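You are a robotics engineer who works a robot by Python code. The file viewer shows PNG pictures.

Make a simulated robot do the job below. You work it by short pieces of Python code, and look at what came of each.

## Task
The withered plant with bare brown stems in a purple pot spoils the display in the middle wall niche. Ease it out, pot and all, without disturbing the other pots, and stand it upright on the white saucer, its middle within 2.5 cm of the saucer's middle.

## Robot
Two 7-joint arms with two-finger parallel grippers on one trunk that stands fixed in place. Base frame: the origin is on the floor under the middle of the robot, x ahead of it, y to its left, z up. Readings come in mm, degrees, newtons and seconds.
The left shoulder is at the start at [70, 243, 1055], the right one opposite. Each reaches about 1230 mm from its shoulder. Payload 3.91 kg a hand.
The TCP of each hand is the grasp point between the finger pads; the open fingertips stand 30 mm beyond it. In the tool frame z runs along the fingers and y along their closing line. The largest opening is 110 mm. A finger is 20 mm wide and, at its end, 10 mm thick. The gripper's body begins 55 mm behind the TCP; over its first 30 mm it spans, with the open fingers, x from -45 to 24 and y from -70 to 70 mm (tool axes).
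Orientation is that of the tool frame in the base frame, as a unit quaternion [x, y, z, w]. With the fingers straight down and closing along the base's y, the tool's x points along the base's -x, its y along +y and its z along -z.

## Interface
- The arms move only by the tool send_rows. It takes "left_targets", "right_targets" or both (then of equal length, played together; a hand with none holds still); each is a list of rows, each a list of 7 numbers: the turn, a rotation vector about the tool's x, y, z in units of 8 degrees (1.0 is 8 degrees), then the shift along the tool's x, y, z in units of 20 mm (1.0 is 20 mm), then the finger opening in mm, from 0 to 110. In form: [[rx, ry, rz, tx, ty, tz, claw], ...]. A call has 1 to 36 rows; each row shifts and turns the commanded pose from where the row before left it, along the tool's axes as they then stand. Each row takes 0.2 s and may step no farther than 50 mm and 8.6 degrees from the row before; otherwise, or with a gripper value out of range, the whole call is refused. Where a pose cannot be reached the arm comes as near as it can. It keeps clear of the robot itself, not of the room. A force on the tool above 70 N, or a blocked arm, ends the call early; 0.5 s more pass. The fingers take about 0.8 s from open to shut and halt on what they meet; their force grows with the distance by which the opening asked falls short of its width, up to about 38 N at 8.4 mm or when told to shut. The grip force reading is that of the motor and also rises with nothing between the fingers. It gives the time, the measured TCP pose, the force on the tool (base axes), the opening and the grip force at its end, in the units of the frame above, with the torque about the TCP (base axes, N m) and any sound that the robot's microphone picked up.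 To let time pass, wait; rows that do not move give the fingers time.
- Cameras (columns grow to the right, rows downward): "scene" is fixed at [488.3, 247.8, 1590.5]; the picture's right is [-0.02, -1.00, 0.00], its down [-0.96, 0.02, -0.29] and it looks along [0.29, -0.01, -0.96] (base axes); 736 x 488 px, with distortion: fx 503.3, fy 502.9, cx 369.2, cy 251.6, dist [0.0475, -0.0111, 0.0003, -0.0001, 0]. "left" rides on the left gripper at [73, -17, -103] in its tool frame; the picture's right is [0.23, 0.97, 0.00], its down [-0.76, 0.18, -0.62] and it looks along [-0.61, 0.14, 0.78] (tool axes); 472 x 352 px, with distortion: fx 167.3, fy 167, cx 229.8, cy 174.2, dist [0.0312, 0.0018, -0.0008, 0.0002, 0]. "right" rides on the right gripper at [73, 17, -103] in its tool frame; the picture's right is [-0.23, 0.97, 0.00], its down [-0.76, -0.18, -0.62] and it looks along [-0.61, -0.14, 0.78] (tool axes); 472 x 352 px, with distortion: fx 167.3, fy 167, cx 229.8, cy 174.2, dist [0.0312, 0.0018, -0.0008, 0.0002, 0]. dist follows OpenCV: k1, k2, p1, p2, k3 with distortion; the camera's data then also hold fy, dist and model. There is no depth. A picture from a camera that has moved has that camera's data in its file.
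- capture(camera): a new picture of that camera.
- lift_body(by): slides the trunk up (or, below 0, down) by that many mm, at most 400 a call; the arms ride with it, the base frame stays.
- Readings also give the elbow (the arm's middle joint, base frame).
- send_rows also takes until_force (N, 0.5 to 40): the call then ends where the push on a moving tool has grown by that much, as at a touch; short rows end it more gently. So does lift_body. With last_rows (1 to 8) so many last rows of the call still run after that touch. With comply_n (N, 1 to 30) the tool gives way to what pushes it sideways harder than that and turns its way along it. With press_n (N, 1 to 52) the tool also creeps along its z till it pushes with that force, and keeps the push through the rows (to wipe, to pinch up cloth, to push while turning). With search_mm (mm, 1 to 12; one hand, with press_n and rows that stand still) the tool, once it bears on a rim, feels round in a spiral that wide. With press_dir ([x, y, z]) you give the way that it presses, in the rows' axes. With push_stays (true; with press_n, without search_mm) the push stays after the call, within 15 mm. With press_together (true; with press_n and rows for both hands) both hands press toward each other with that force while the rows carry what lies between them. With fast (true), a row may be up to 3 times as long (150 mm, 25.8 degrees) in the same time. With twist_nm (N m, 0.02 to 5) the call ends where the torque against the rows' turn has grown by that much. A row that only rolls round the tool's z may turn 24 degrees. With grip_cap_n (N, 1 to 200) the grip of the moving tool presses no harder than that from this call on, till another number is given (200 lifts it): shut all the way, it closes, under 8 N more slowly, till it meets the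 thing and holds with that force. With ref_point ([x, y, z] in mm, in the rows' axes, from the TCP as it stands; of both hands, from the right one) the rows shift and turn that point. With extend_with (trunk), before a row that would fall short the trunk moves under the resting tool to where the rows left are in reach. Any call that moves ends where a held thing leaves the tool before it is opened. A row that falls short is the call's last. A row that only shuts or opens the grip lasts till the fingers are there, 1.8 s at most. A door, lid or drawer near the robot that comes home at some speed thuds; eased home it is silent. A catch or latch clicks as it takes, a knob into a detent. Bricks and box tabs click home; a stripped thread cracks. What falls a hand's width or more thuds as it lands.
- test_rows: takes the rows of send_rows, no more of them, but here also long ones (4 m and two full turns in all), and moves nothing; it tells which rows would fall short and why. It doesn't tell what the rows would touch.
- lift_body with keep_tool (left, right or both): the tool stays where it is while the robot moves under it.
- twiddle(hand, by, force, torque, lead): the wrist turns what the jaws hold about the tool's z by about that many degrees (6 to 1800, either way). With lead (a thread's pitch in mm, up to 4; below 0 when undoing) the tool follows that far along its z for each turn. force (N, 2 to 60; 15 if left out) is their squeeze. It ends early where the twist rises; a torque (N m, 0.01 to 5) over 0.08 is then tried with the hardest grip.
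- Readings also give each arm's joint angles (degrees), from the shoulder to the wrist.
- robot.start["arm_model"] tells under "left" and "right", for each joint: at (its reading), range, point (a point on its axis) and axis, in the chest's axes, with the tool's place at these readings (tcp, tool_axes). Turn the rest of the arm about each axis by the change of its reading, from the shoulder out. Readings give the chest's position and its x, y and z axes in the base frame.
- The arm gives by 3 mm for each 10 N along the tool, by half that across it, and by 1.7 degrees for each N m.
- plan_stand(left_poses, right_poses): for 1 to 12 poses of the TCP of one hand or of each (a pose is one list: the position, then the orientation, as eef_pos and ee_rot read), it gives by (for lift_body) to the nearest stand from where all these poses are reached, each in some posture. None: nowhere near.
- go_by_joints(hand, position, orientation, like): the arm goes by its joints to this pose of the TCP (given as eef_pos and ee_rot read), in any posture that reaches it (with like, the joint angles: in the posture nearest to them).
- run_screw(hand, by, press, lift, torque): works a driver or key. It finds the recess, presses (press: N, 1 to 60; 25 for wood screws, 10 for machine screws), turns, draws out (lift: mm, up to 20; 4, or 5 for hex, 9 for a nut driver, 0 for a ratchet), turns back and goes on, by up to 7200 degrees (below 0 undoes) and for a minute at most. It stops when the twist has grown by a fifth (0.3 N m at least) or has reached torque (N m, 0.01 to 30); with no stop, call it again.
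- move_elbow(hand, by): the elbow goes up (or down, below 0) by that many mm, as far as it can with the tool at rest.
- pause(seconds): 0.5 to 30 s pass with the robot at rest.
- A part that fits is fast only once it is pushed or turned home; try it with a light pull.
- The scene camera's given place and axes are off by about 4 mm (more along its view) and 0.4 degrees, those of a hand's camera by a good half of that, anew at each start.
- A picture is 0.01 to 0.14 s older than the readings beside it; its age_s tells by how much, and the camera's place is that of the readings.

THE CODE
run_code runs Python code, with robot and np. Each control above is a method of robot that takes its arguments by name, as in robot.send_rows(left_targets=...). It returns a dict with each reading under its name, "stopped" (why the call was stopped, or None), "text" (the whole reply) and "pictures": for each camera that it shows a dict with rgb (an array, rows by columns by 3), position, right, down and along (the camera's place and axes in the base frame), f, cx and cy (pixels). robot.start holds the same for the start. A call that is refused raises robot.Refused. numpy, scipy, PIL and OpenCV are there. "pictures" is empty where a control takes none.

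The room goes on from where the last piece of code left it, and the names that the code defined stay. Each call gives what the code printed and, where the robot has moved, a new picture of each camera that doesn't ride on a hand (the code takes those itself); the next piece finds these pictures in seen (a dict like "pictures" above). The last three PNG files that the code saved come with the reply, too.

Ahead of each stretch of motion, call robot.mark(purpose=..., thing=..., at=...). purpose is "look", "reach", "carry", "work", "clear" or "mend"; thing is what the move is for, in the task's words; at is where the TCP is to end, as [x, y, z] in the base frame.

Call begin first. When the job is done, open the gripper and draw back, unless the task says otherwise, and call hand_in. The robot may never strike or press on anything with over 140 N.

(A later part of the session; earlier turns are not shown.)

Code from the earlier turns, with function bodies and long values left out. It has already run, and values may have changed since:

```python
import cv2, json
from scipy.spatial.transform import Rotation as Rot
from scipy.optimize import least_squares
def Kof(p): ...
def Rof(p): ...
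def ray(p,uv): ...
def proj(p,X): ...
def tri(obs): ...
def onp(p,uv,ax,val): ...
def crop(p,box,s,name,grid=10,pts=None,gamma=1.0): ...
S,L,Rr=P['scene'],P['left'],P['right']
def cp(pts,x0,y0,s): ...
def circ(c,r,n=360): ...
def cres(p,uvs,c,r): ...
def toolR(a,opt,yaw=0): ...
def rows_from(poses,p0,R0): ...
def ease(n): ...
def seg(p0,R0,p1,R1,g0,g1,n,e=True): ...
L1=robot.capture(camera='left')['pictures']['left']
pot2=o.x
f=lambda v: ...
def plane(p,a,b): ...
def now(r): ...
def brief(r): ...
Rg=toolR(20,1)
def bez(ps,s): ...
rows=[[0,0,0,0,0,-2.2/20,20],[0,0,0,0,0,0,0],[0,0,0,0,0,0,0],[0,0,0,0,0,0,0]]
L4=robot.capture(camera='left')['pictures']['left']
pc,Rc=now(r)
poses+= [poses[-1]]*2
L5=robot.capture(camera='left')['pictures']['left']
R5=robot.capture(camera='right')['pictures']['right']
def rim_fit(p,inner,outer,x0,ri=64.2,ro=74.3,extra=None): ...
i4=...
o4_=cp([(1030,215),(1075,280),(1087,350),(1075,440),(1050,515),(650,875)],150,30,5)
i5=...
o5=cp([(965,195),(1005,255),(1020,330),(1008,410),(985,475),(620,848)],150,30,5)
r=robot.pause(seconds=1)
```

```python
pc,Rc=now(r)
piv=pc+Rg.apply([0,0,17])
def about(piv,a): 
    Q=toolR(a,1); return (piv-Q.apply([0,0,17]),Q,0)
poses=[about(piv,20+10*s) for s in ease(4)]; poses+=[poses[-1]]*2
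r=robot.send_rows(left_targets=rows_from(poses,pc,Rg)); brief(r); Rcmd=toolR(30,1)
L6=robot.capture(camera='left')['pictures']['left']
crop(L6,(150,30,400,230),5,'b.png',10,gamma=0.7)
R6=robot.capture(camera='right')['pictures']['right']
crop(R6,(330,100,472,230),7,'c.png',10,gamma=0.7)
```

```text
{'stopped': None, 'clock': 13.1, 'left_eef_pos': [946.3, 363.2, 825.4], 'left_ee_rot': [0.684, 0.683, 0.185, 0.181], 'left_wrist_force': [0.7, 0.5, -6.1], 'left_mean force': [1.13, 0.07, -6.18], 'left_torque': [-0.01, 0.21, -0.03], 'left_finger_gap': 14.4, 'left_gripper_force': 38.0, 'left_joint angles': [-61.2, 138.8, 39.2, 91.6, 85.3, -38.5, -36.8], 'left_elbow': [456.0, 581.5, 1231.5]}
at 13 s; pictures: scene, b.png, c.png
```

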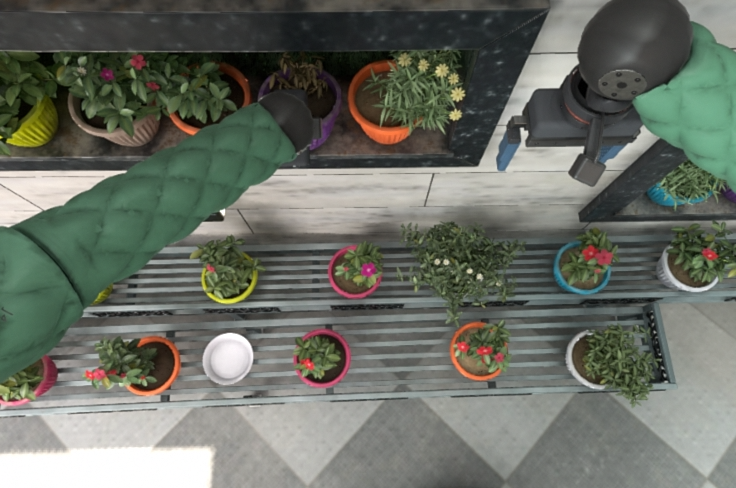

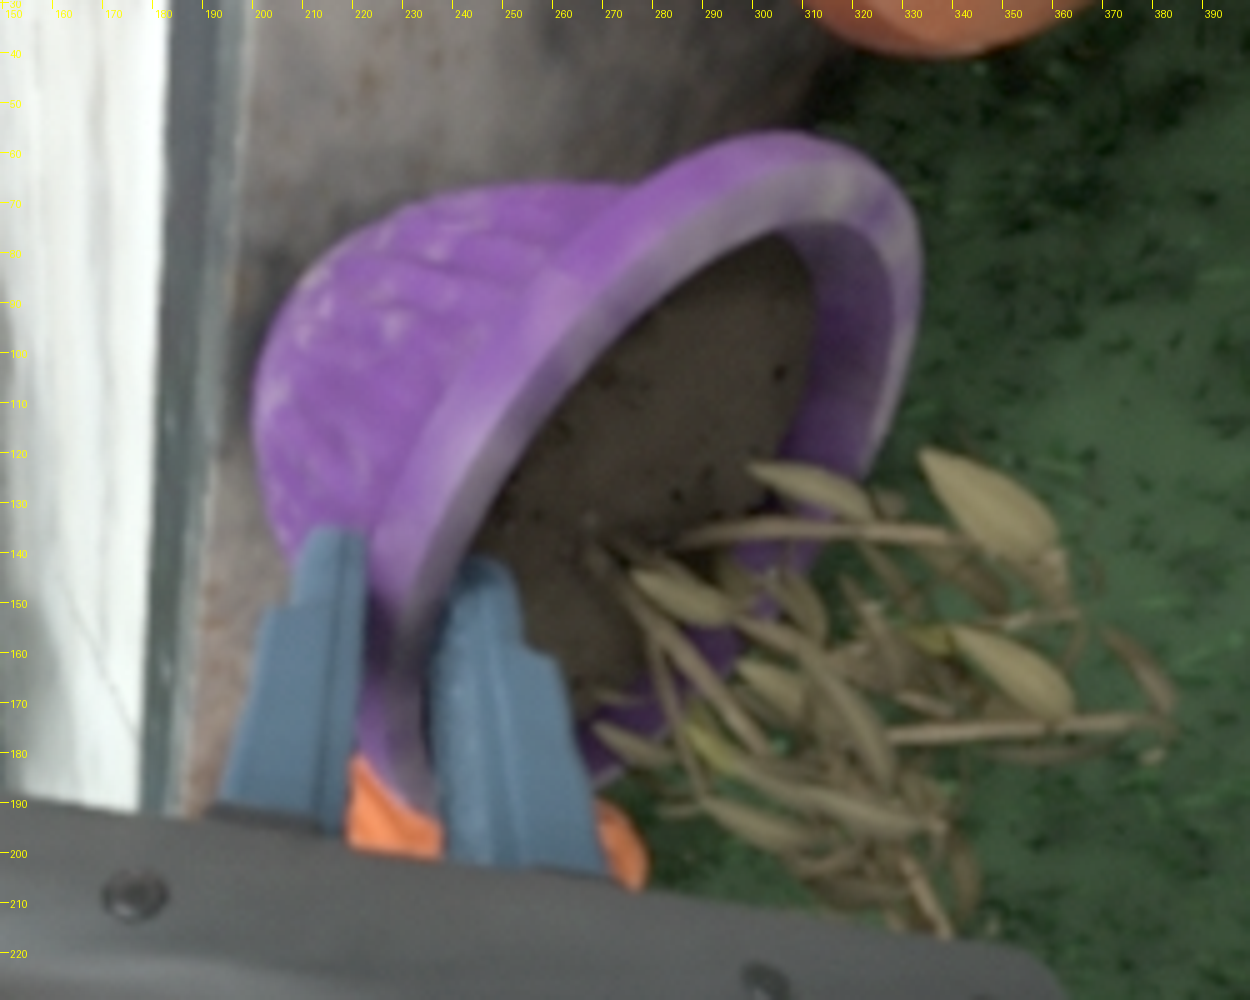

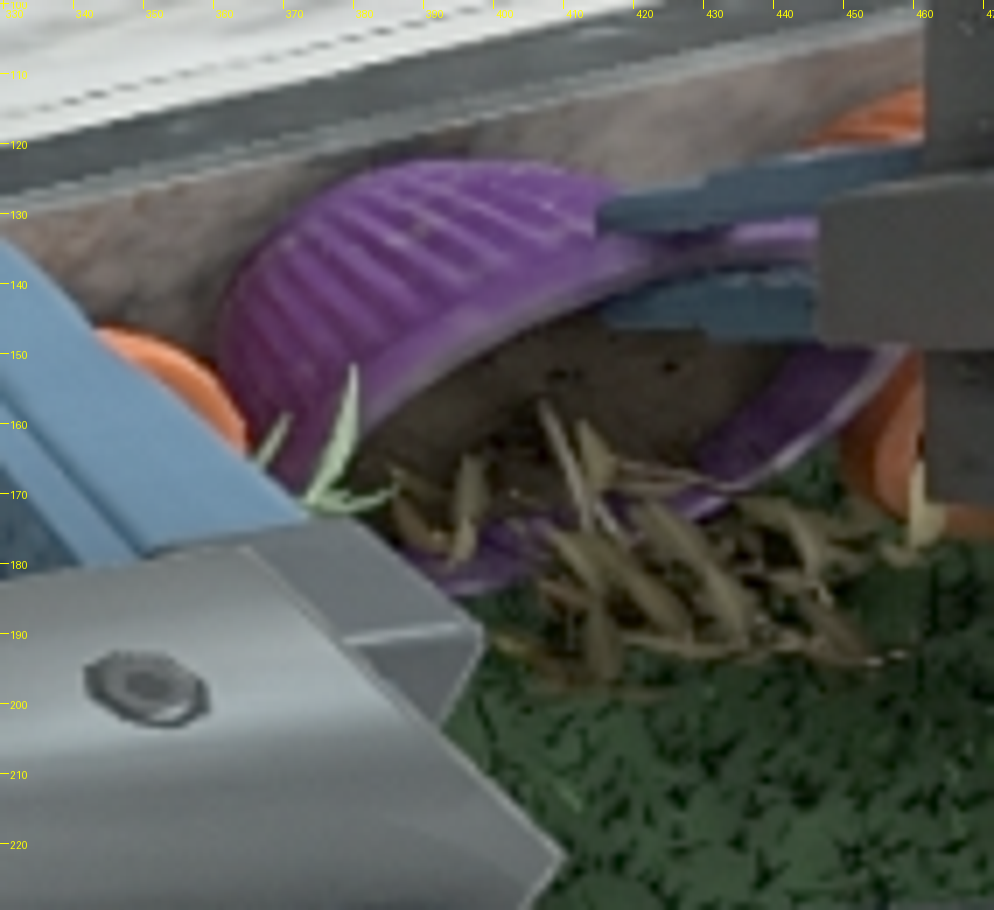

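```python
i6=cp([(425,660),(450,585),(500,490),(570,385),(660,292),(750,237),(820,222),(870,240),(897,300),(893,375),(870,450)],150,30,5)
o6=cp([(890,175),(917,230),(921,300),(905,385),(877,465)],150,30,5)
v6,sd=rim_fit(L6,i6,o6,[1023,363,805,0,7]); print(v6.round(1),sd)
v4,_=rim_fit(L4,i4,o4_,[1027,363,800,0,0]); v5,_=rim_fit(L5,i5,o5,[1027,363,800,0,0])
def profile_line(p,v,uv,zs):
    # radius of the ray's point at pot heights zs (rel. rim top)
    Q=Rot.from_euler('xy',v[3:5],degrees=True); o_=Q.inv().apply(p['position']-v[:3]); d=Q.inv().apply(ray(p,uv))
    return np.array([np.hypot(*(o_+d*(z-o_[2])/d[2])[:2]) for z in zs])
zs=np.arange(0,-95,-5.)
def sil(p,v,pts):
    return np.min([profile_line(p,v,uv,zs) for uv in pts],axis=0)
def dense(pts,n=8):
    pts=np.array(pts,float); return np.concatenate([np.linspace(a,b,n) for a,b in zip(pts[:-1],pts[1:])])
s6=dense(cp([(297,562),(270,510),(255,455),(253,400),(268,335),(305,275),(355,232),(415,203),(480,187),(550,181),(600,183),(640,185),(680,158),(730,137),(780,130),(830,138),(870,158)],150,30,5))
s5=dense(cp([(325,520),(317,460),(325,385),(355,322),(405,268),(465,230),(530,210),(600,205),(660,204),(710,177),(770,156),(835,148),(900,157)],150,30,5))
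s1=dense(cp([(205,560),(185,490),(165,420),(153,350),(160,280),(185,220),(240,155),(330,100),(420,75),(480,71),(540,70),(600,42),(670,22),(740,18),(800,35)],220,60,7))
print(zs)
print(sil(L6,v6,s6).round(1)); print(sil(L5,v5,s5).round(1)); print(sil(L1,np.array([1027,363.3,799.5,0,0]),s1).round(1))
for p,v,rr in ((L4,v4,None),(L6,v6,None)):
    pass
Q=Rot.from_euler('xy',v6[3:5],degrees=True); pc,Rc=now(r)
for sgn in(-1,1):
    t=pc+Rc.apply([0,sgn*7.2,30]); print('tip in pot frame',Q.inv().apply(t-v6[:3]).round(1))
crop(L6,(190,100,290,210),10,'b.png',10,gamma=0.6,pts=proj(L6,[pc+Rc.apply([x,y,z]) for x in(10,-10) for y in(-7.2,7.2) for z in (30,20,10,0)]))
```

```text
[1016.9  363.8  810.9   -2.6    7.6] 1.3408425512143856
[  0.  -5. -10. -15. -20. -25. -30. -35. -40. -45. -50. -55. -60. -65.
 -70. -75. -80. -85. -90.]
[73.4 74.3 73.2 70.2 67.7 65.6 64.2 63.3 62.6 60.4 57.4 54.6 52.1 49.8
 48.  46.5 45.1 43.8 42.4]
[75.  74.8 74.4 71.9 69.6 67.5 65.7 64.2 62.9 62.  61.1 60.3 59.4 58.1
 56.2 54.4 52.7 50.9 49.2]
[74.4 74.4 74.2 71.9 69.3 67.  64.9 63.1 61.6 60.5 59.4 58.2 56.6 55.
 53.4 51.8 50.2 48.4 46.4]
tip in pot frame [-59.3   0.7 -23.1]
tip in pot frame [-47.9   0.2 -14.4]
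at 13 s; pictures: b.png
```

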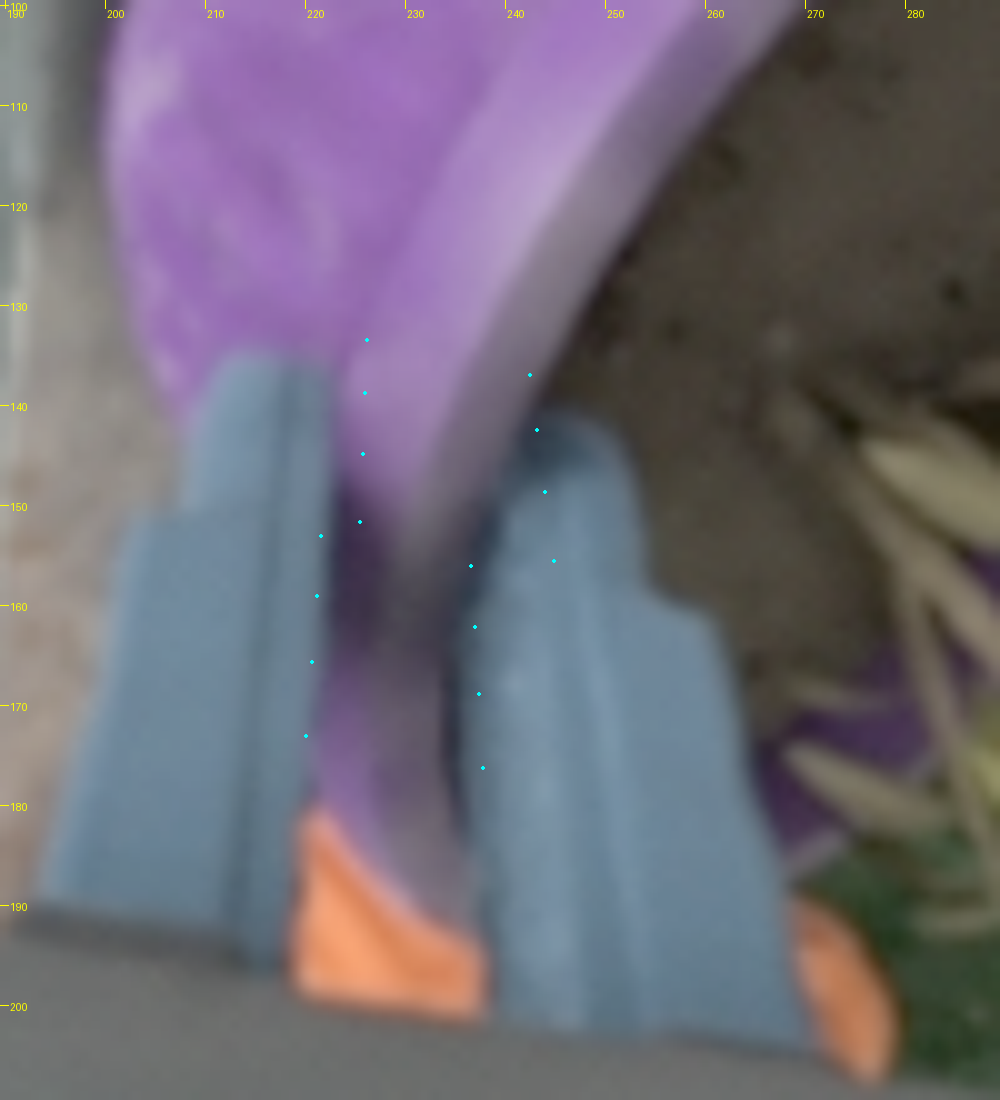

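```python
pc,Rc=now(r)
robot.mark(purpose='mend',thing='withered plant in the purple pot',at=[936,363,807])
R30=toolR(30,1); piv=pc+R30.apply([0,0,18])
poses=[about(piv+np.array([-10.5*s,0,-16*s]),30+12*s) for s in ease(6)]
poses=[(p-Q.apply([0,0,1]),Q,0) for p,Q,g in poses]; poses+=[poses[-1]]*2
r=robot.send_rows(left_targets=rows_from(poses,pc,R30)); brief(r); R42=toolR(42,1)
L7=robot.capture(camera='left')['pictures']['left']
pc,Rc=now(r); pv=pc+Rc.apply([0,0,18]); print(pv)
c7=np.array([pv[0]+69.5,363,800])
crop(L7,(150,30,400,230),5,'b.png',10,gamma=0.7,pts=proj(L7,np.r_[circ(c7,64.2,90),circ(c7,74.3,90)]))
R7=robot.capture(camera='right')['pictures']['right']
crop(R7,(330,100,472,230),7,'c.png',10,gamma=0.7)
```

```text
{'stopped': None, 'clock': 14.8, 'left_eef_pos': [931.4, 362.9, 810.0], 'left_ee_rot': [0.66, 0.659, 0.26, 0.251], 'left_wrist_force': [2.0, 1.0, 2.3], 'left_mean force': [0.62, 0.92, 1.06], 'left_torque': [0.0, 0.05, 0.03], 'left_finger_gap': 14.4, 'left_gripper_force': 38.0, 'left_joint angles': [-62.6, 135.2, 39.3, 98.1, 55.8, -34.5, -13.0], 'left_elbow': [441.8, 605.3, 1212.2]}
[943.52647904 363.10438149 796.6993709 ]
at 15 s; pictures: scene, b.png, c.png
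```

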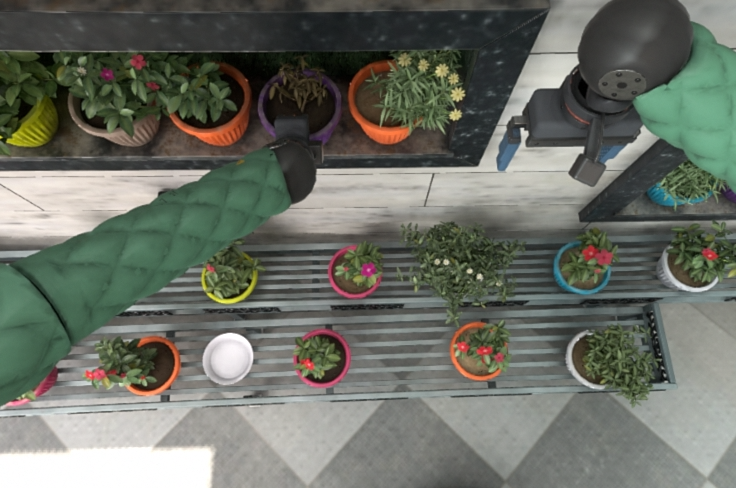

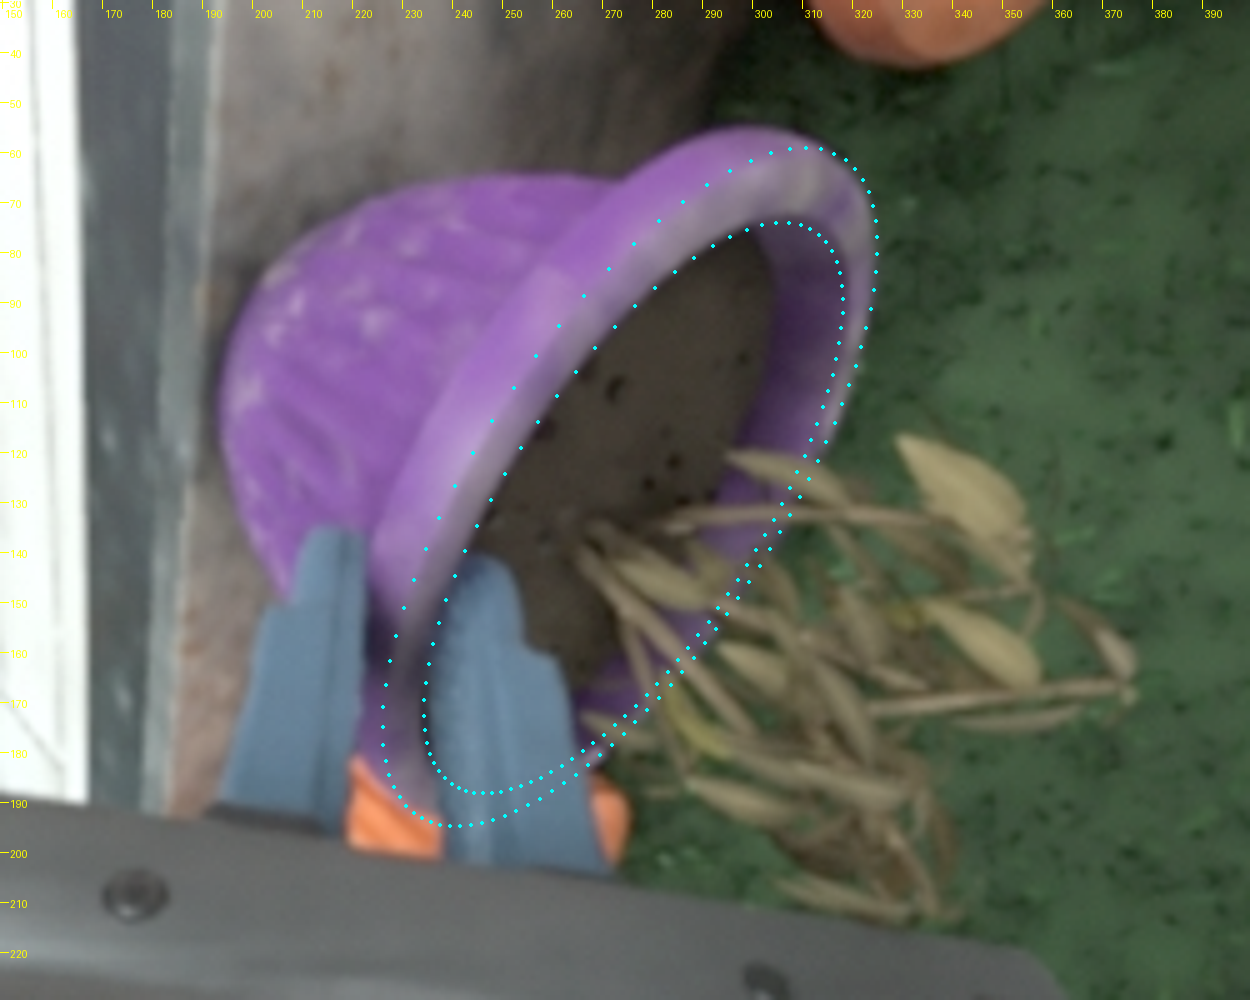

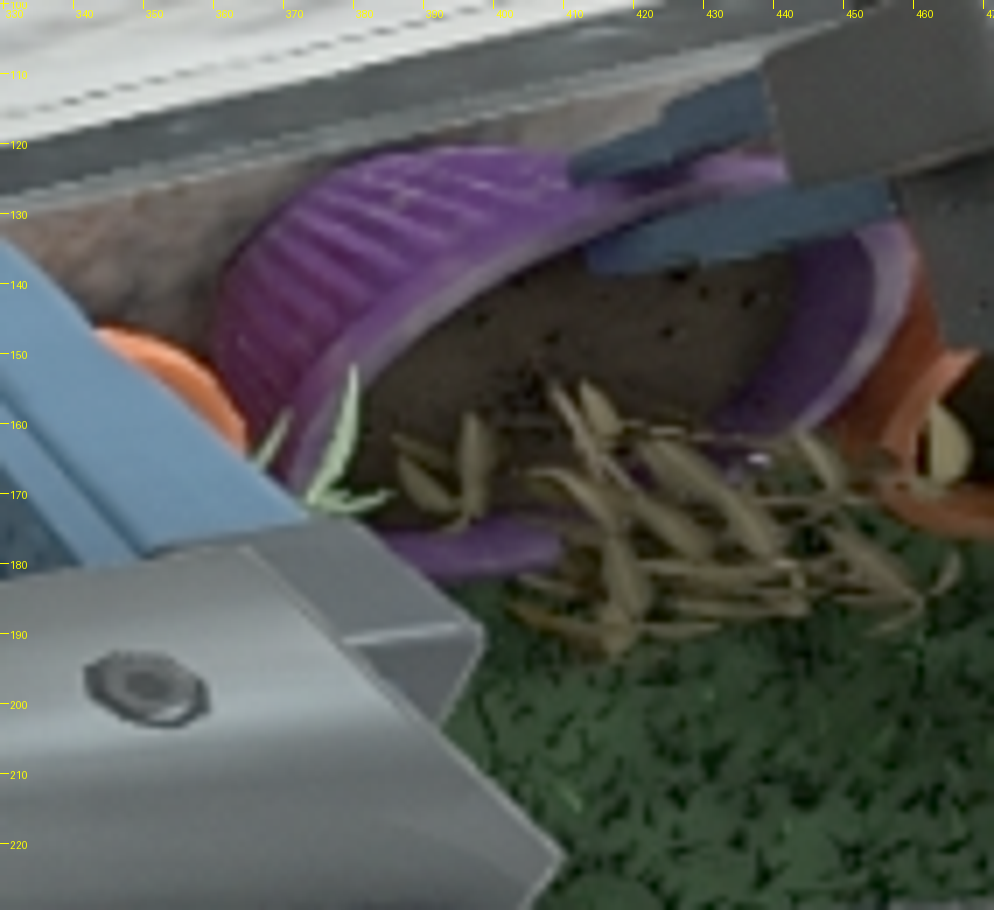

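```python
rows=[[0,0,0,0,-1.3/20,0,24],[0,0,0,0,-1.3/20,0,24]]
r=robot.send_rows(left_targets=rows); brief(r)
r=robot.send_rows(left_targets=[[0,0,0,0,0,2/20,24]]*8,until_force=2.5); brief(r)
L8=robot.capture(camera='left')['pictures']['left']
crop(L8,(150,30,400,230),5,'b.png',10,gamma=0.7,pts=proj(L8,np.r_[circ(c7,64.2,90),circ(c7,74.3,90)]))
R8=robot.capture(camera='right')['pictures']['right']
crop(R8,(330,100,472,230),7,'c.png',10,gamma=0.7)
```

```text
{'stopped': None, 'clock': 15.8, 'left_eef_pos': [930.8, 362.9, 806.3], 'left_ee_rot': [0.661, 0.66, 0.256, 0.248], 'left_wrist_force': [0.2, -0.4, -0.4], 'left_torque': [0.01, -0.02, 0.04], 'left_finger_gap': 24.2, 'left_gripper_force': 0.2, 'left_joint angles': [-62.7, 135.4, 39.1, 98.0, 56.5, -34.4, -13.3], 'left_elbow': [439.1, 606.5, 1211.5]}
{'stopped': "stopped in row 7 (left hand): the force on the tool changed by as much as was asked; the commanded pose now lies on the row's line, as far along as the tool got", 'clock': 17.7, 'left_eef_pos': [937.1, 361.0, 800.2], 'left_ee_rot': [0.661, 0.659, 0.256, 0.251], 'left_wrist_force': [0.4, -0.7, 3.5], 'left_torque': [-0.04, -0.09, -0.04], 'left_finger_gap': 24.6, 'left_gripper_force': 0.1, 'left_joint angles': [-63.5, 136.0, 39.1, 96.8, 56.4, -33.6, -13.2], 'left_elbow': [445.5, 603.1, 1207.4]}
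at 18 s; pictures: scene, b.png, c.png
```

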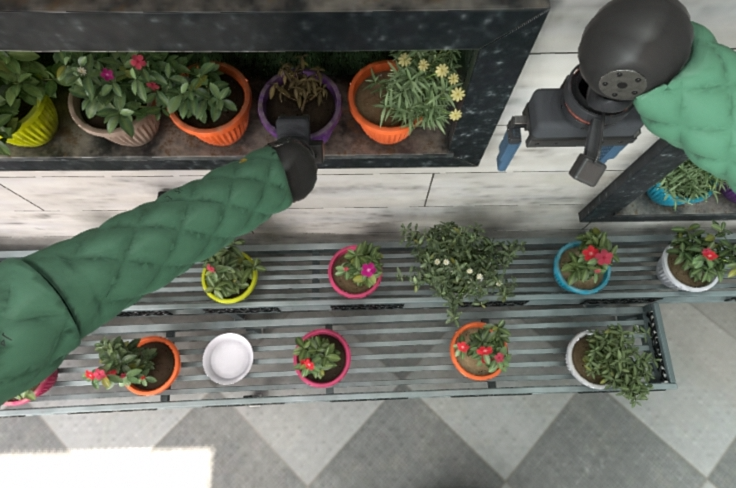

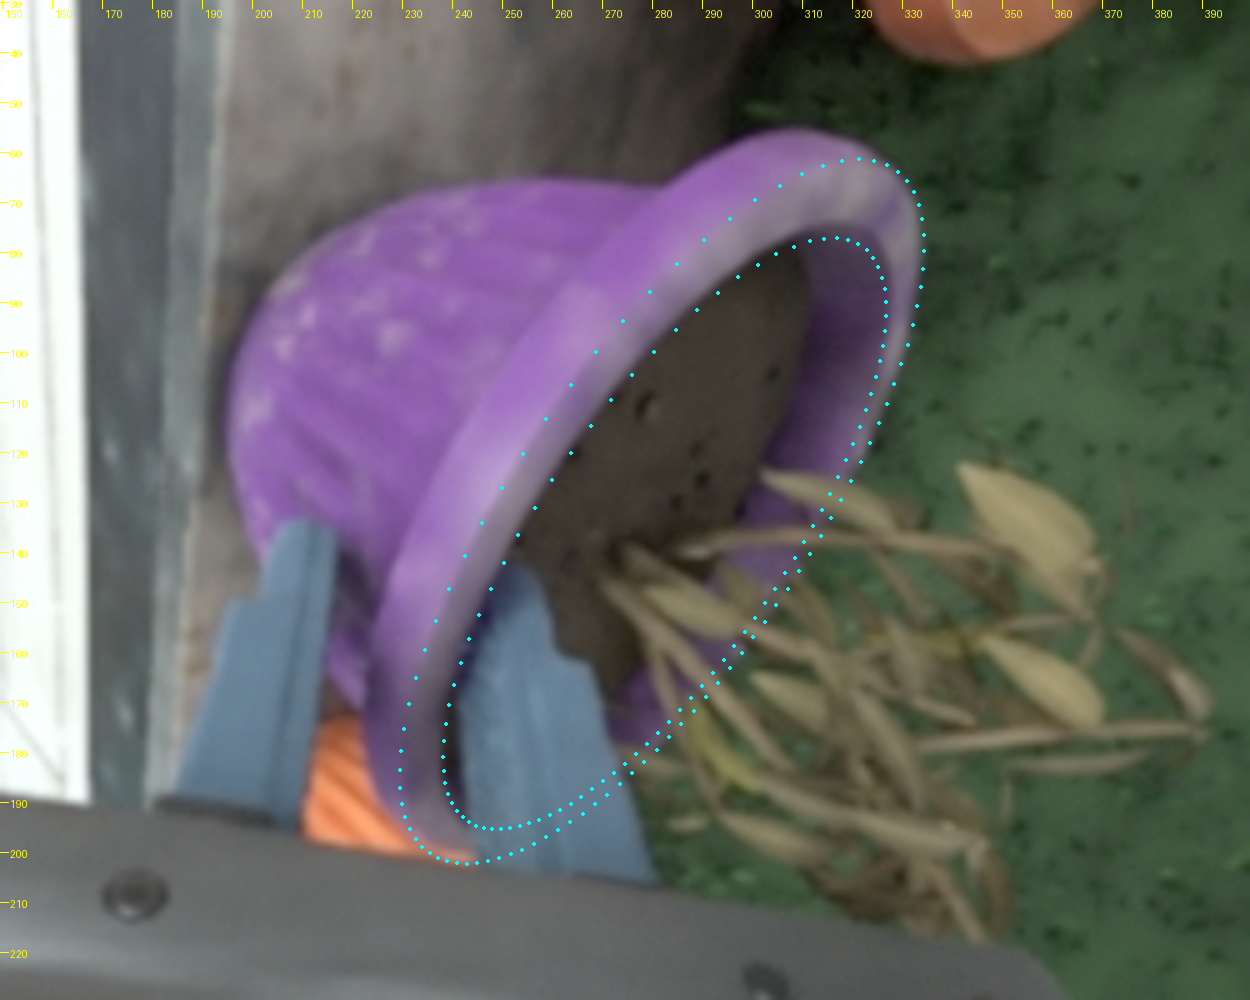

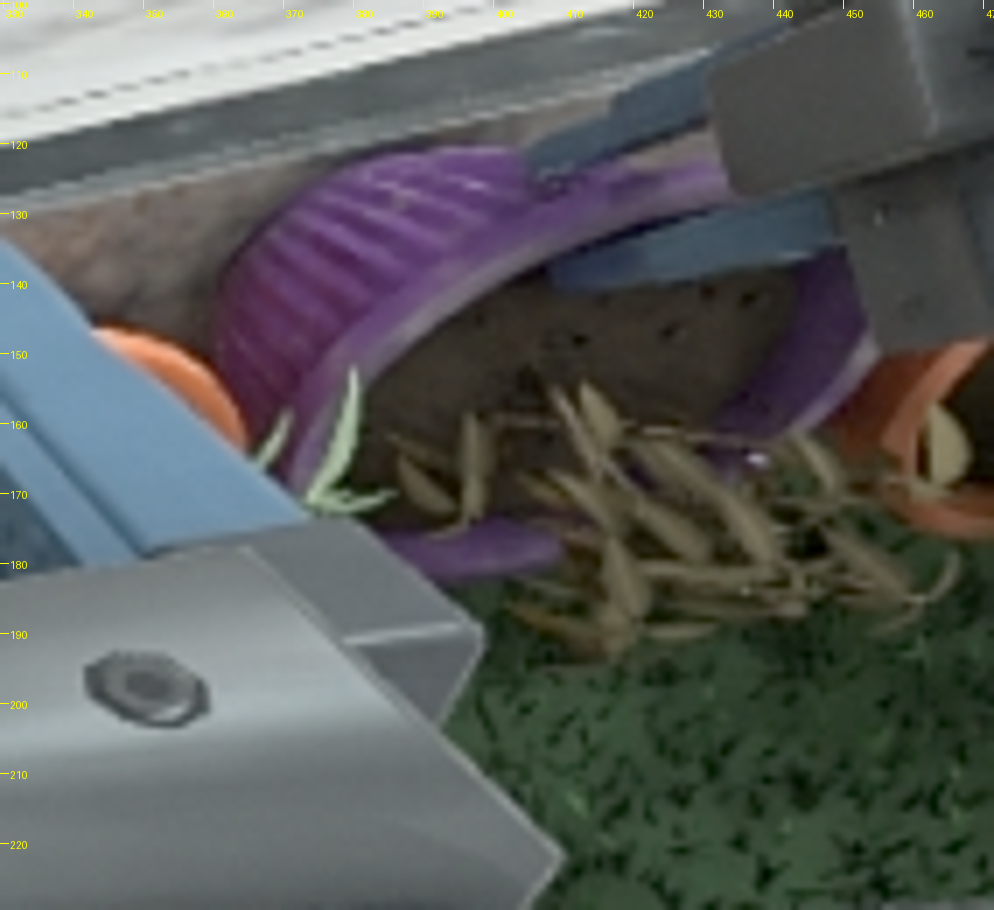

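```python
rows=[[0,0,0,0,0.8/20,-2.2/20,20],[0,0,0,0,0,0,0],[0,0,0,0,0,0,0],[0,0,0,0,0,0,0]]
r=robot.send_rows(left_targets=rows); brief(r)
L9=robot.capture(camera='left')['pictures']['left']
crop(L9,(150,30,400,230),5,'a.png',10,gamma=0.7,pts=proj(L9,np.r_[circ(c7,64.2,90),circ(c7,74.3,90)]))
pc,Rc=now(r); grip_pose=(pc.copy(),Rc)
robot.mark(purpose='carry',thing='withered plant in the purple pot',at=[548,631,265])
poses=seg(pc,R42,pc+[0,0,18],R42,0,0,5); poses+=[poses[-1]]*3
r=robot.send_rows(left_targets=rows_from(poses,pc,R42)); brief(r)
L10=robot.capture(camera='left')['pictures']['left']
crop(L10,(150,30,400,230),5,'b.png',10,gamma=0.7,pts=proj(L9,np.r_[circ(c7,64.2,90),circ(c7,74.3,90)]))
R10=robot.capture(camera='right')['pictures']['right']
crop(R10,(330,100,472,230),7,'c.png',10,gamma=0.7)
```

```text
{'stopped': None, 'clock': 18.7, 'left_eef_pos': [934.3, 362.0, 801.9], 'left_ee_rot': [0.662, 0.662, 0.25, 0.246], 'left_wrist_force': [-2.6, -0.5, 4.4], 'left_mean force': [-2.49, -0.16, 4.59], 'left_torque': [-0.04, 0.41, 0.0], 'left_finger_gap': 16.7, 'left_gripper_force': 37.7, 'left_joint angles': [-63.0, 136.1, 38.6, 96.9, 58.3, -33.5, -14.5], 'left_elbow': [442.4, 603.7, 1210.5]}
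{'stopped': None, 'clock': 21.5, 'left_eef_pos': [936.5, 363.9, 818.5], 'left_ee_rot': [0.661, 0.66, 0.254, 0.249], 'left_wrist_force': [0.5, 0.0, -8.5], 'left_mean force': [0.02, -0.07, -8.9], 'left_torque': [0.03, 0.68, 0.0], 'left_finger_gap': 14.6, 'left_gripper_force': 38.1, 'left_joint angles': [-61.3, 135.9, 38.3, 97.6, 59.0, -33.9, -14.9], 'left_elbow': [438.0, 603.4, 1220.5]}
at 22 s; pictures: scene, a.png, b.png, c.png
```

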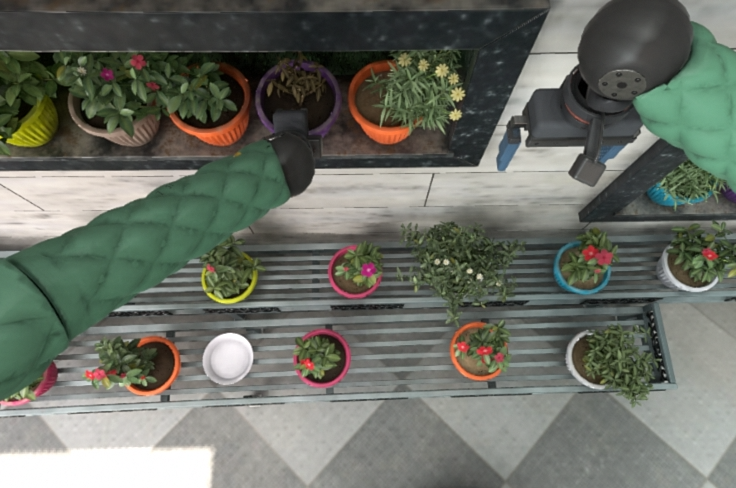

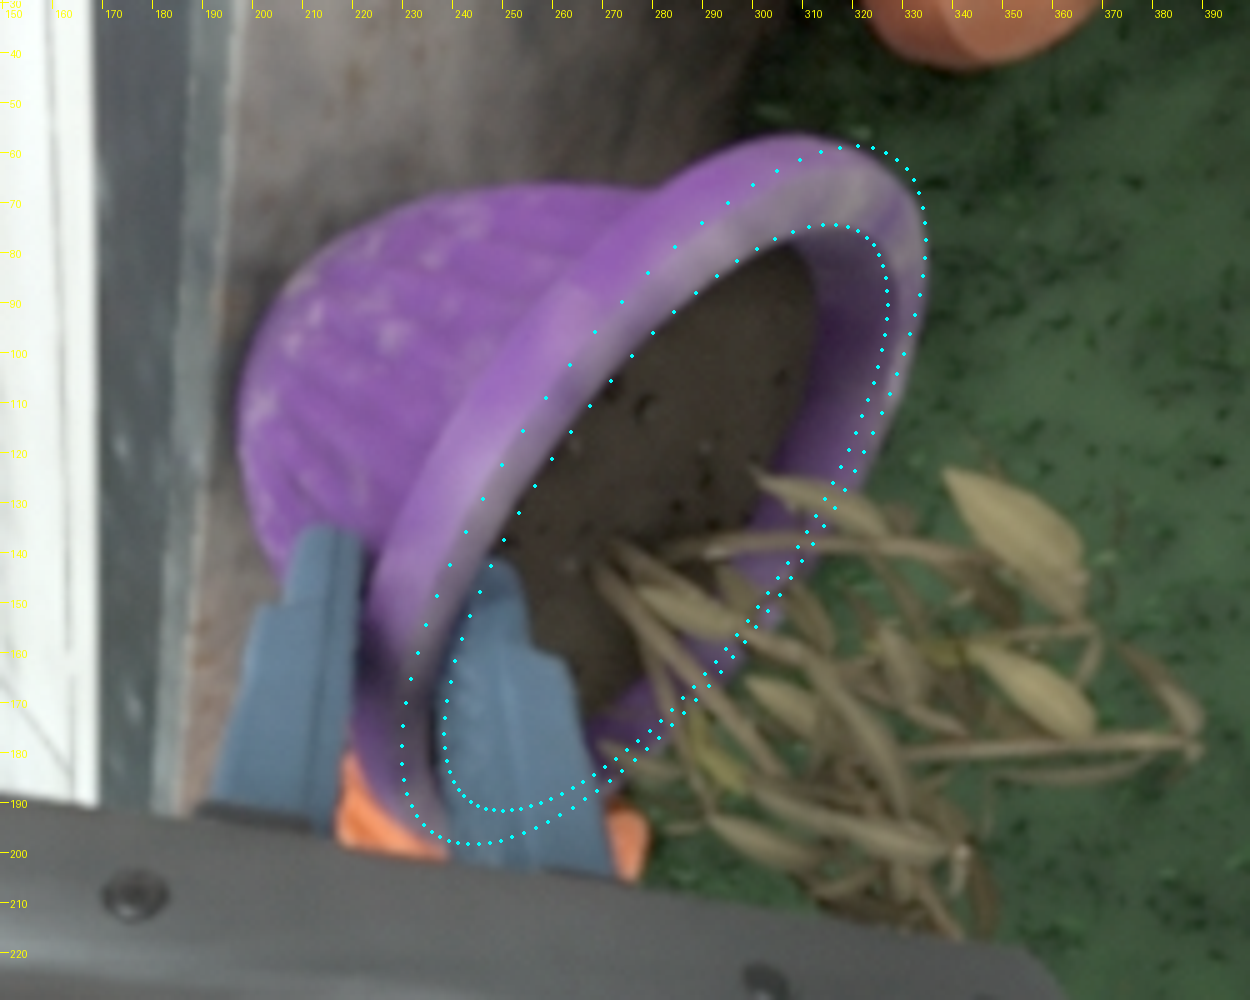

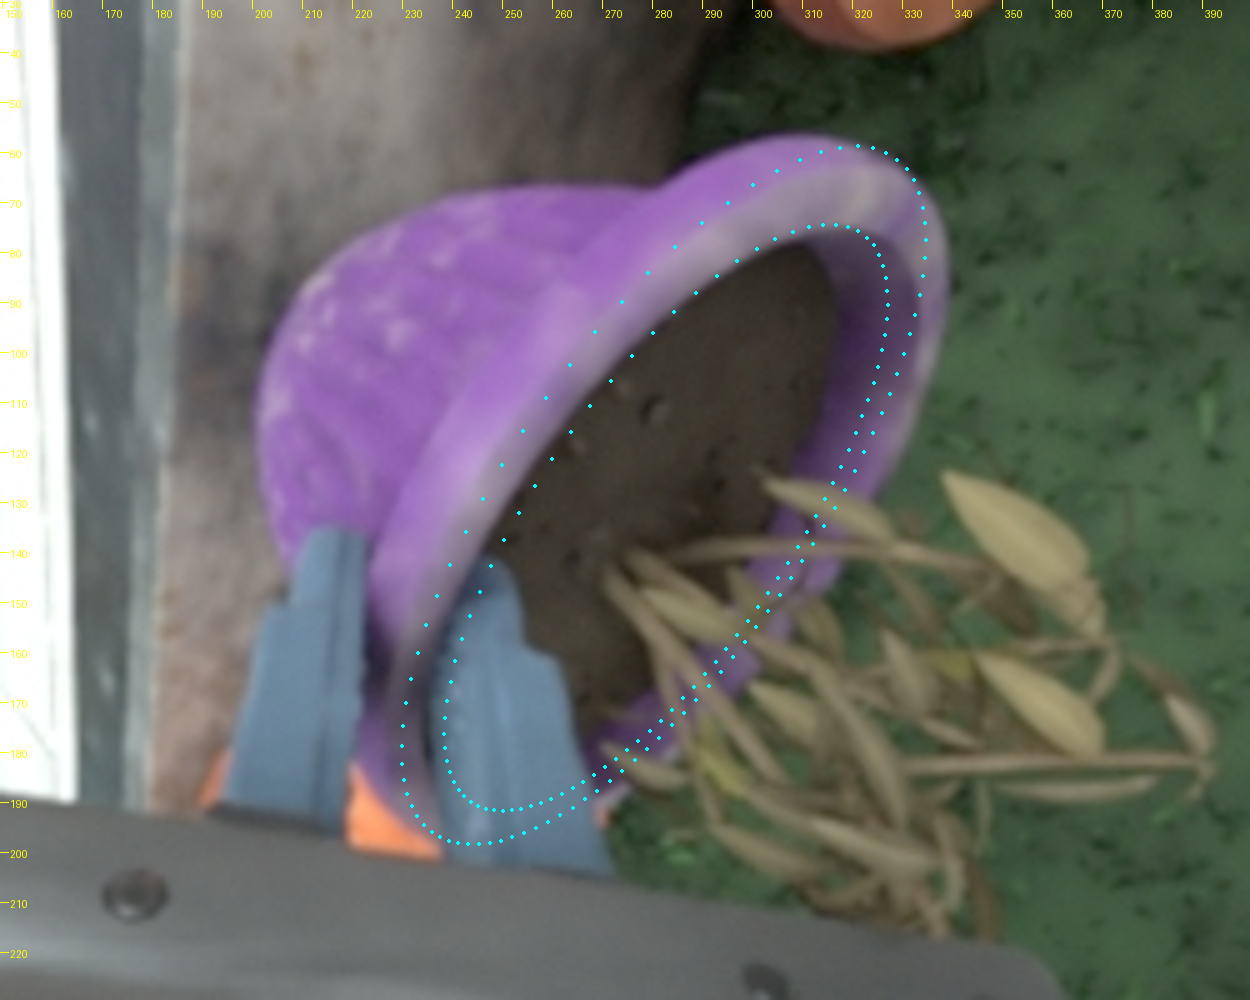

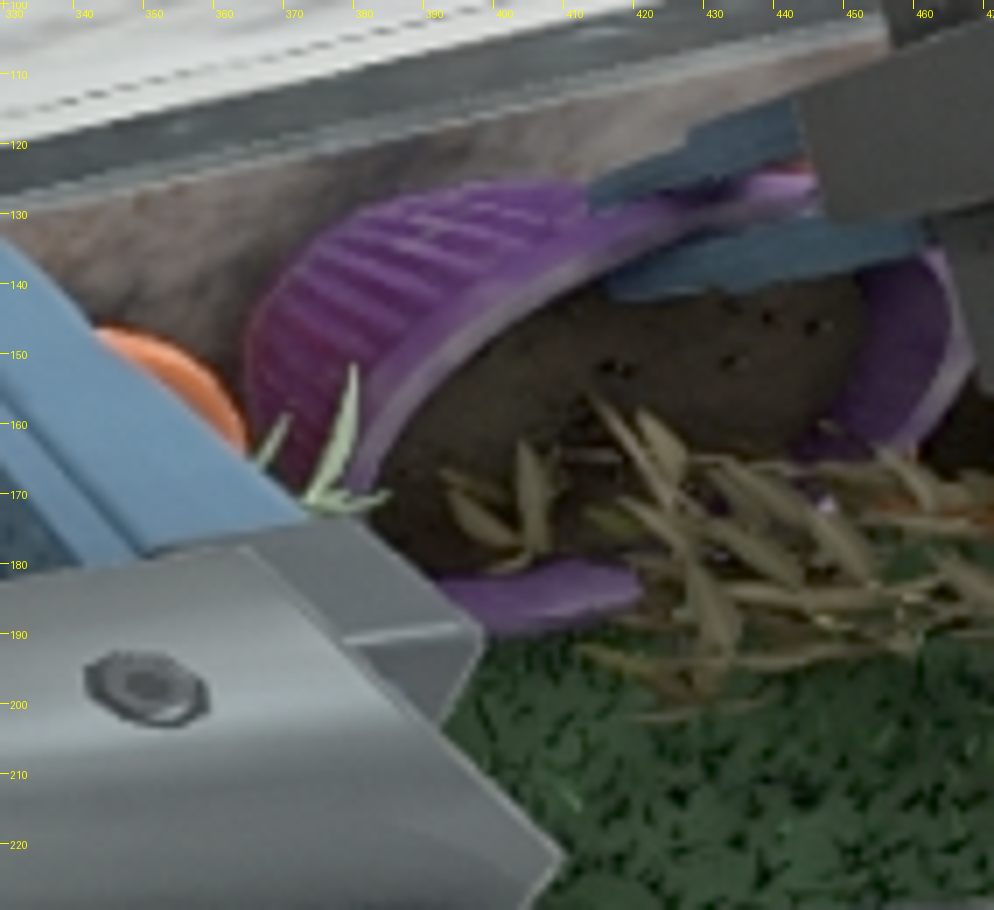

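```python
r=robot.pause(seconds=1.5); brief(r)
L11=robot.capture(camera='left')['pictures']['left']
def shift(a,b,box):
    x0,y0,x1,y1=box
    A=cv2.cvtColor(a['rgb'],cv2.COLOR_RGB2GRAY).astype(np.float32)[y0:y1,x0:x1];B=cv2.cvtColor(b['rgb'],cv2.COLOR_RGB2GRAY).astype(np.float32)[y0:y1,x0:x1]
    W=np.eye(2,3,dtype=np.float32); cc,W=cv2.findTransformECC(A,B,W,cv2.MOTION_TRANSLATION,(3,100,1e-6),None,3); return W[:,2].round(2),round(cc,3)
print('creep',shift(L10,L11,(290,70,335,125)),shift(L10,L11,(270,130,320,175)))
i8=cp([(455,690),(485,600),(540,495),(610,390),(700,290),(780,238),(830,222),(872,240),(888,290),(875,370)],150,30,5)
print('yellow',tri([(S,(229.5,276)),(L,(215.3,155.5))]), 'orange',tri([(S,(150.5,366)),(L,(259.5,123.5))]),'pink',tri([(S,(321.5,358)),(L,(169,105))]))
crop(S,(130,180,330,420),5,'a.png',10)
crop(L11,(180,40,380,220),6,'b.png',10,gamma=0.7)
```

```text
{'stopped': None, 'clock': 23.0, 'left_eef_pos': [934.8, 362.4, 818.7], 'left_ee_rot': [0.661, 0.66, 0.255, 0.251], 'left_wrist_force': [0.6, 0.8, -8.5], 'left_mean force': [0.06, 0.05, -8.89], 'left_torque': [0.02, 0.73, -0.02], 'left_finger_gap': 14.6, 'left_gripper_force': 38.3, 'left_joint angles': [-61.3, 135.8, 38.4, 97.7, 58.6, -33.8, -14.5], 'left_elbow': [436.6, 602.6, 1219.6]}
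creep (array([ 0.08, -0.02], dtype=float32), 0.999) (array([ 0.03, -0.09], dtype=float32), 0.996)
yellow (array([839. , 625.8, 246.5]), [array([-0.3, -0.2]), array([-0.1, -0.1])]) orange (array([601.3, 808. , 253.5]), [array([0.1, 0.1]), array([0. , 0.1])]) pink (array([612.6, 370.3, 255.8]), [array([-0.3, -0.4]), array([-0.1, -0.2])])
at 23 s; pictures: scene, a.png, b.png
```

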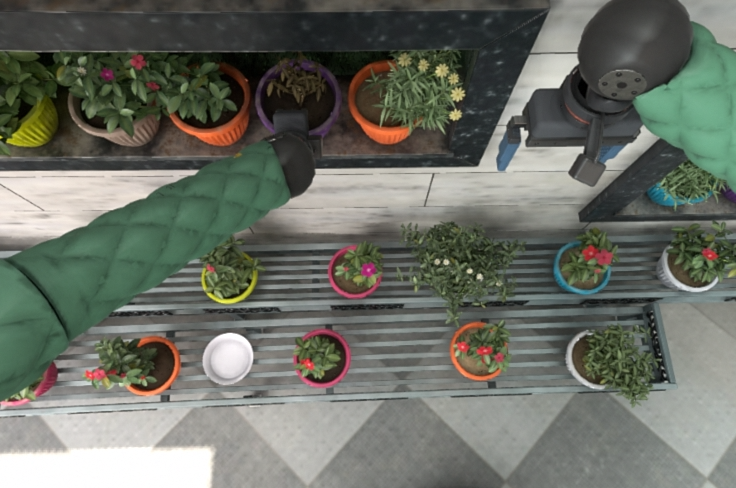

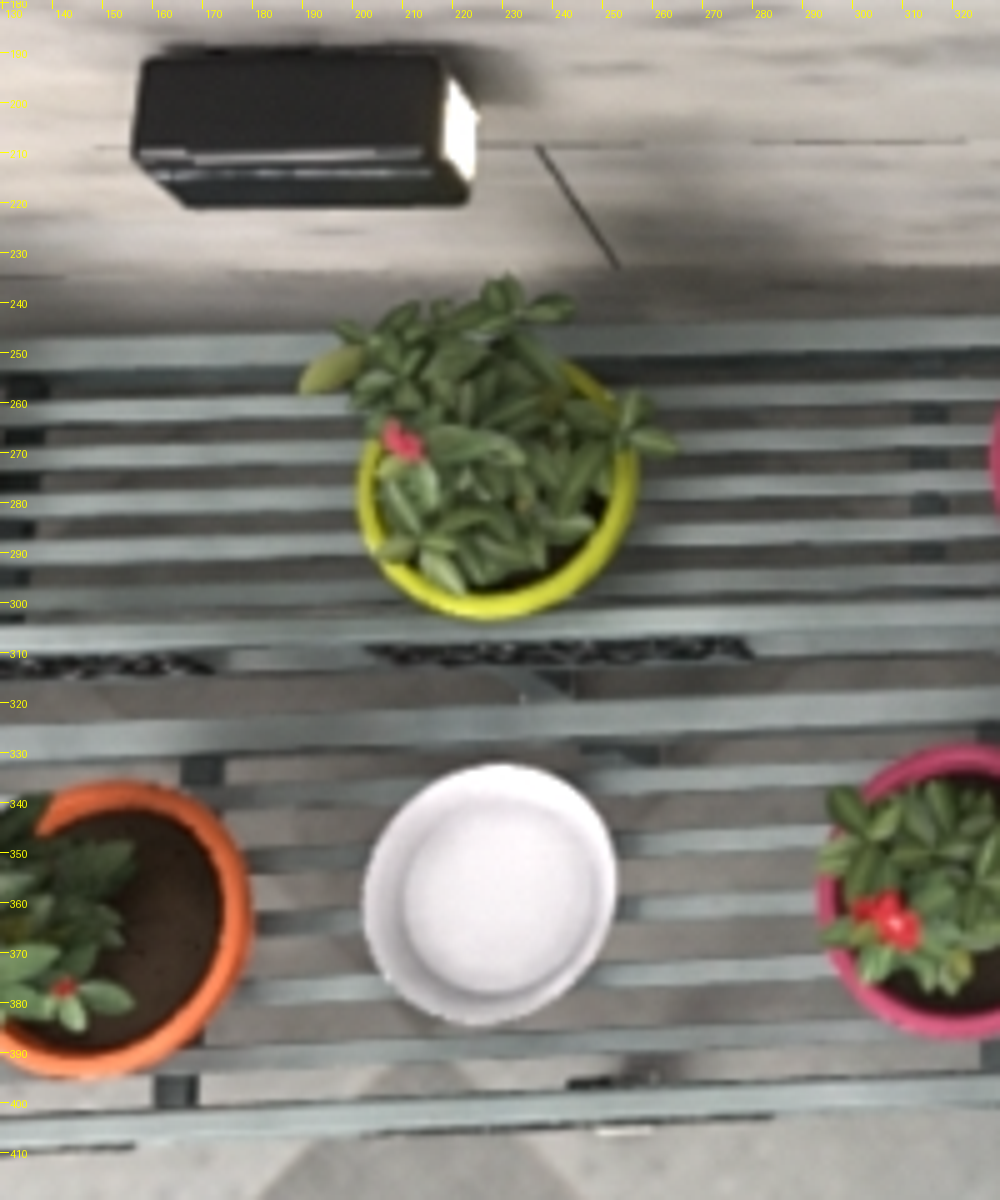

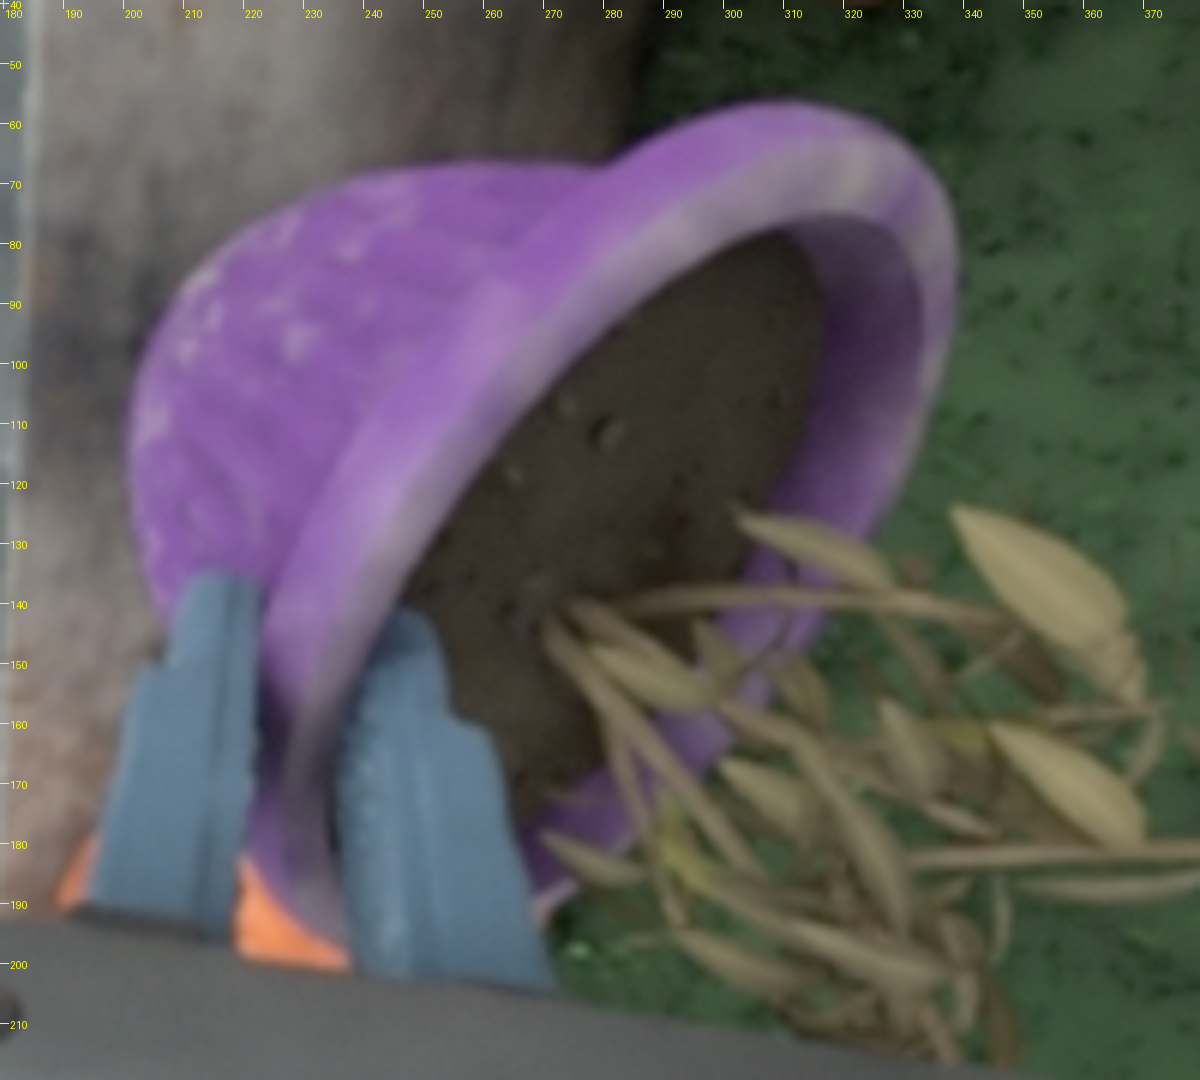

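```python
def purple_edge(p):
    a=cv2.resize(p['rgb'],None,fx=4,fy=4,interpolation=cv2.INTER_CUBIC).astype(float)
    m=((a[...,2]-a[...,1])>12)&((a[...,0]-a[...,1])>4)
    return m
def outline(p,ctr,angs,rmax=110):
    m=purple_edge(p); out=[]
    for t in np.radians(angs):
        rr=np.arange(0,rmax,.25); u=ctr[0]+rr*np.cos(t); v=ctr[1]-rr*np.sin(t)
        ok=(v>0); u,v=u[ok],v[ok]
        k=np.nonzero(m[((v+.5)*4).astype(int),((u+.5)*4).astype(int)])[0]
        if len(k): out.append((u[k[-1]],v[k[-1]]))
    return out
prof=[(0,73.5),(-1,74.4),(-10,74.4),(-10.1,69),(-45,60.5),(-80,52),(-85,50)]
zz=np.r_[np.linspace(0,-10,11),np.linspace(-10.1,-85,76)]; rr_=np.interp(-zz,[-a for a,b in prof],[b for a,b in prof])
def silres(p,pts,c,Q,sc=0):
    out=[]
    for uv in pts:
        o_=Q.inv().apply(p['position']-c); d=Q.inv().apply(ray(p,uv)); t=(zz-o_[2])/d[2]
        out.append(np.min(np.hypot(o_[0]+t*d[0],o_[1]+t*d[1])-rr_))
    return np.array(out)
res={}
for n,p,inn in (('L8',L8,cp([(455,690),(485,600),(540,495),(610,390),(700,290),(780,238),(830,222),(872,240),(888,290),(875,370)],150,30,5)),
                ('L11',L11,cp([(333,790),(360,680),(420,560),(500,430),(600,320),(720,245),(820,213),(890,235),(922,300),(912,410),(870,510)],180,40,6))):
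    pts=outline(p,(270,120),list(range(5,195,6)),90)
    f=lambda v: np.r_[silres(p,pts,v[:3],Rot.from_euler('xy',v[3:5],degrees=True))]
    def g(v):
        c=v[:3]; nn=Rot.from_euler('xy',v[3:5],degrees=True).apply([0,0,1]); out=[]
        for uv in inn:
            d=ray(p,uv); X=p['position']+d*((c-p['position'])@nn)/(d@nn); out.append(np.linalg.norm(X-c)-64.2)
        return np.r_[f(v),out]
    o=least_squares(g,[1013,363,800 if n=='L8' else 820,0,0],loss='soft_l1'); print(n,o.x.round(1),np.std(o.fun).round(2)); res[n]=o.x
pc,Rc=now(r); print(pc,Rc.as_euler('xyz',degrees=True), np.degrees(np.arcsin(Rc.apply([0,0,1])[0])))
```

```text
L8 [ 1.0093e+03  3.6490e+02  8.0070e+02 -4.0000e-01  1.4000e+00] 1.7
L11 [ 1.010e+03  3.648e+02  8.193e+02 -2.000e-01 -4.300e+00] 1.74
[934.8 362.4 818.7] [138.08189188  -0.33156305  90.04025759] 41.91786246297885
at 23 s; pictures: none, as the robot has not moved
```

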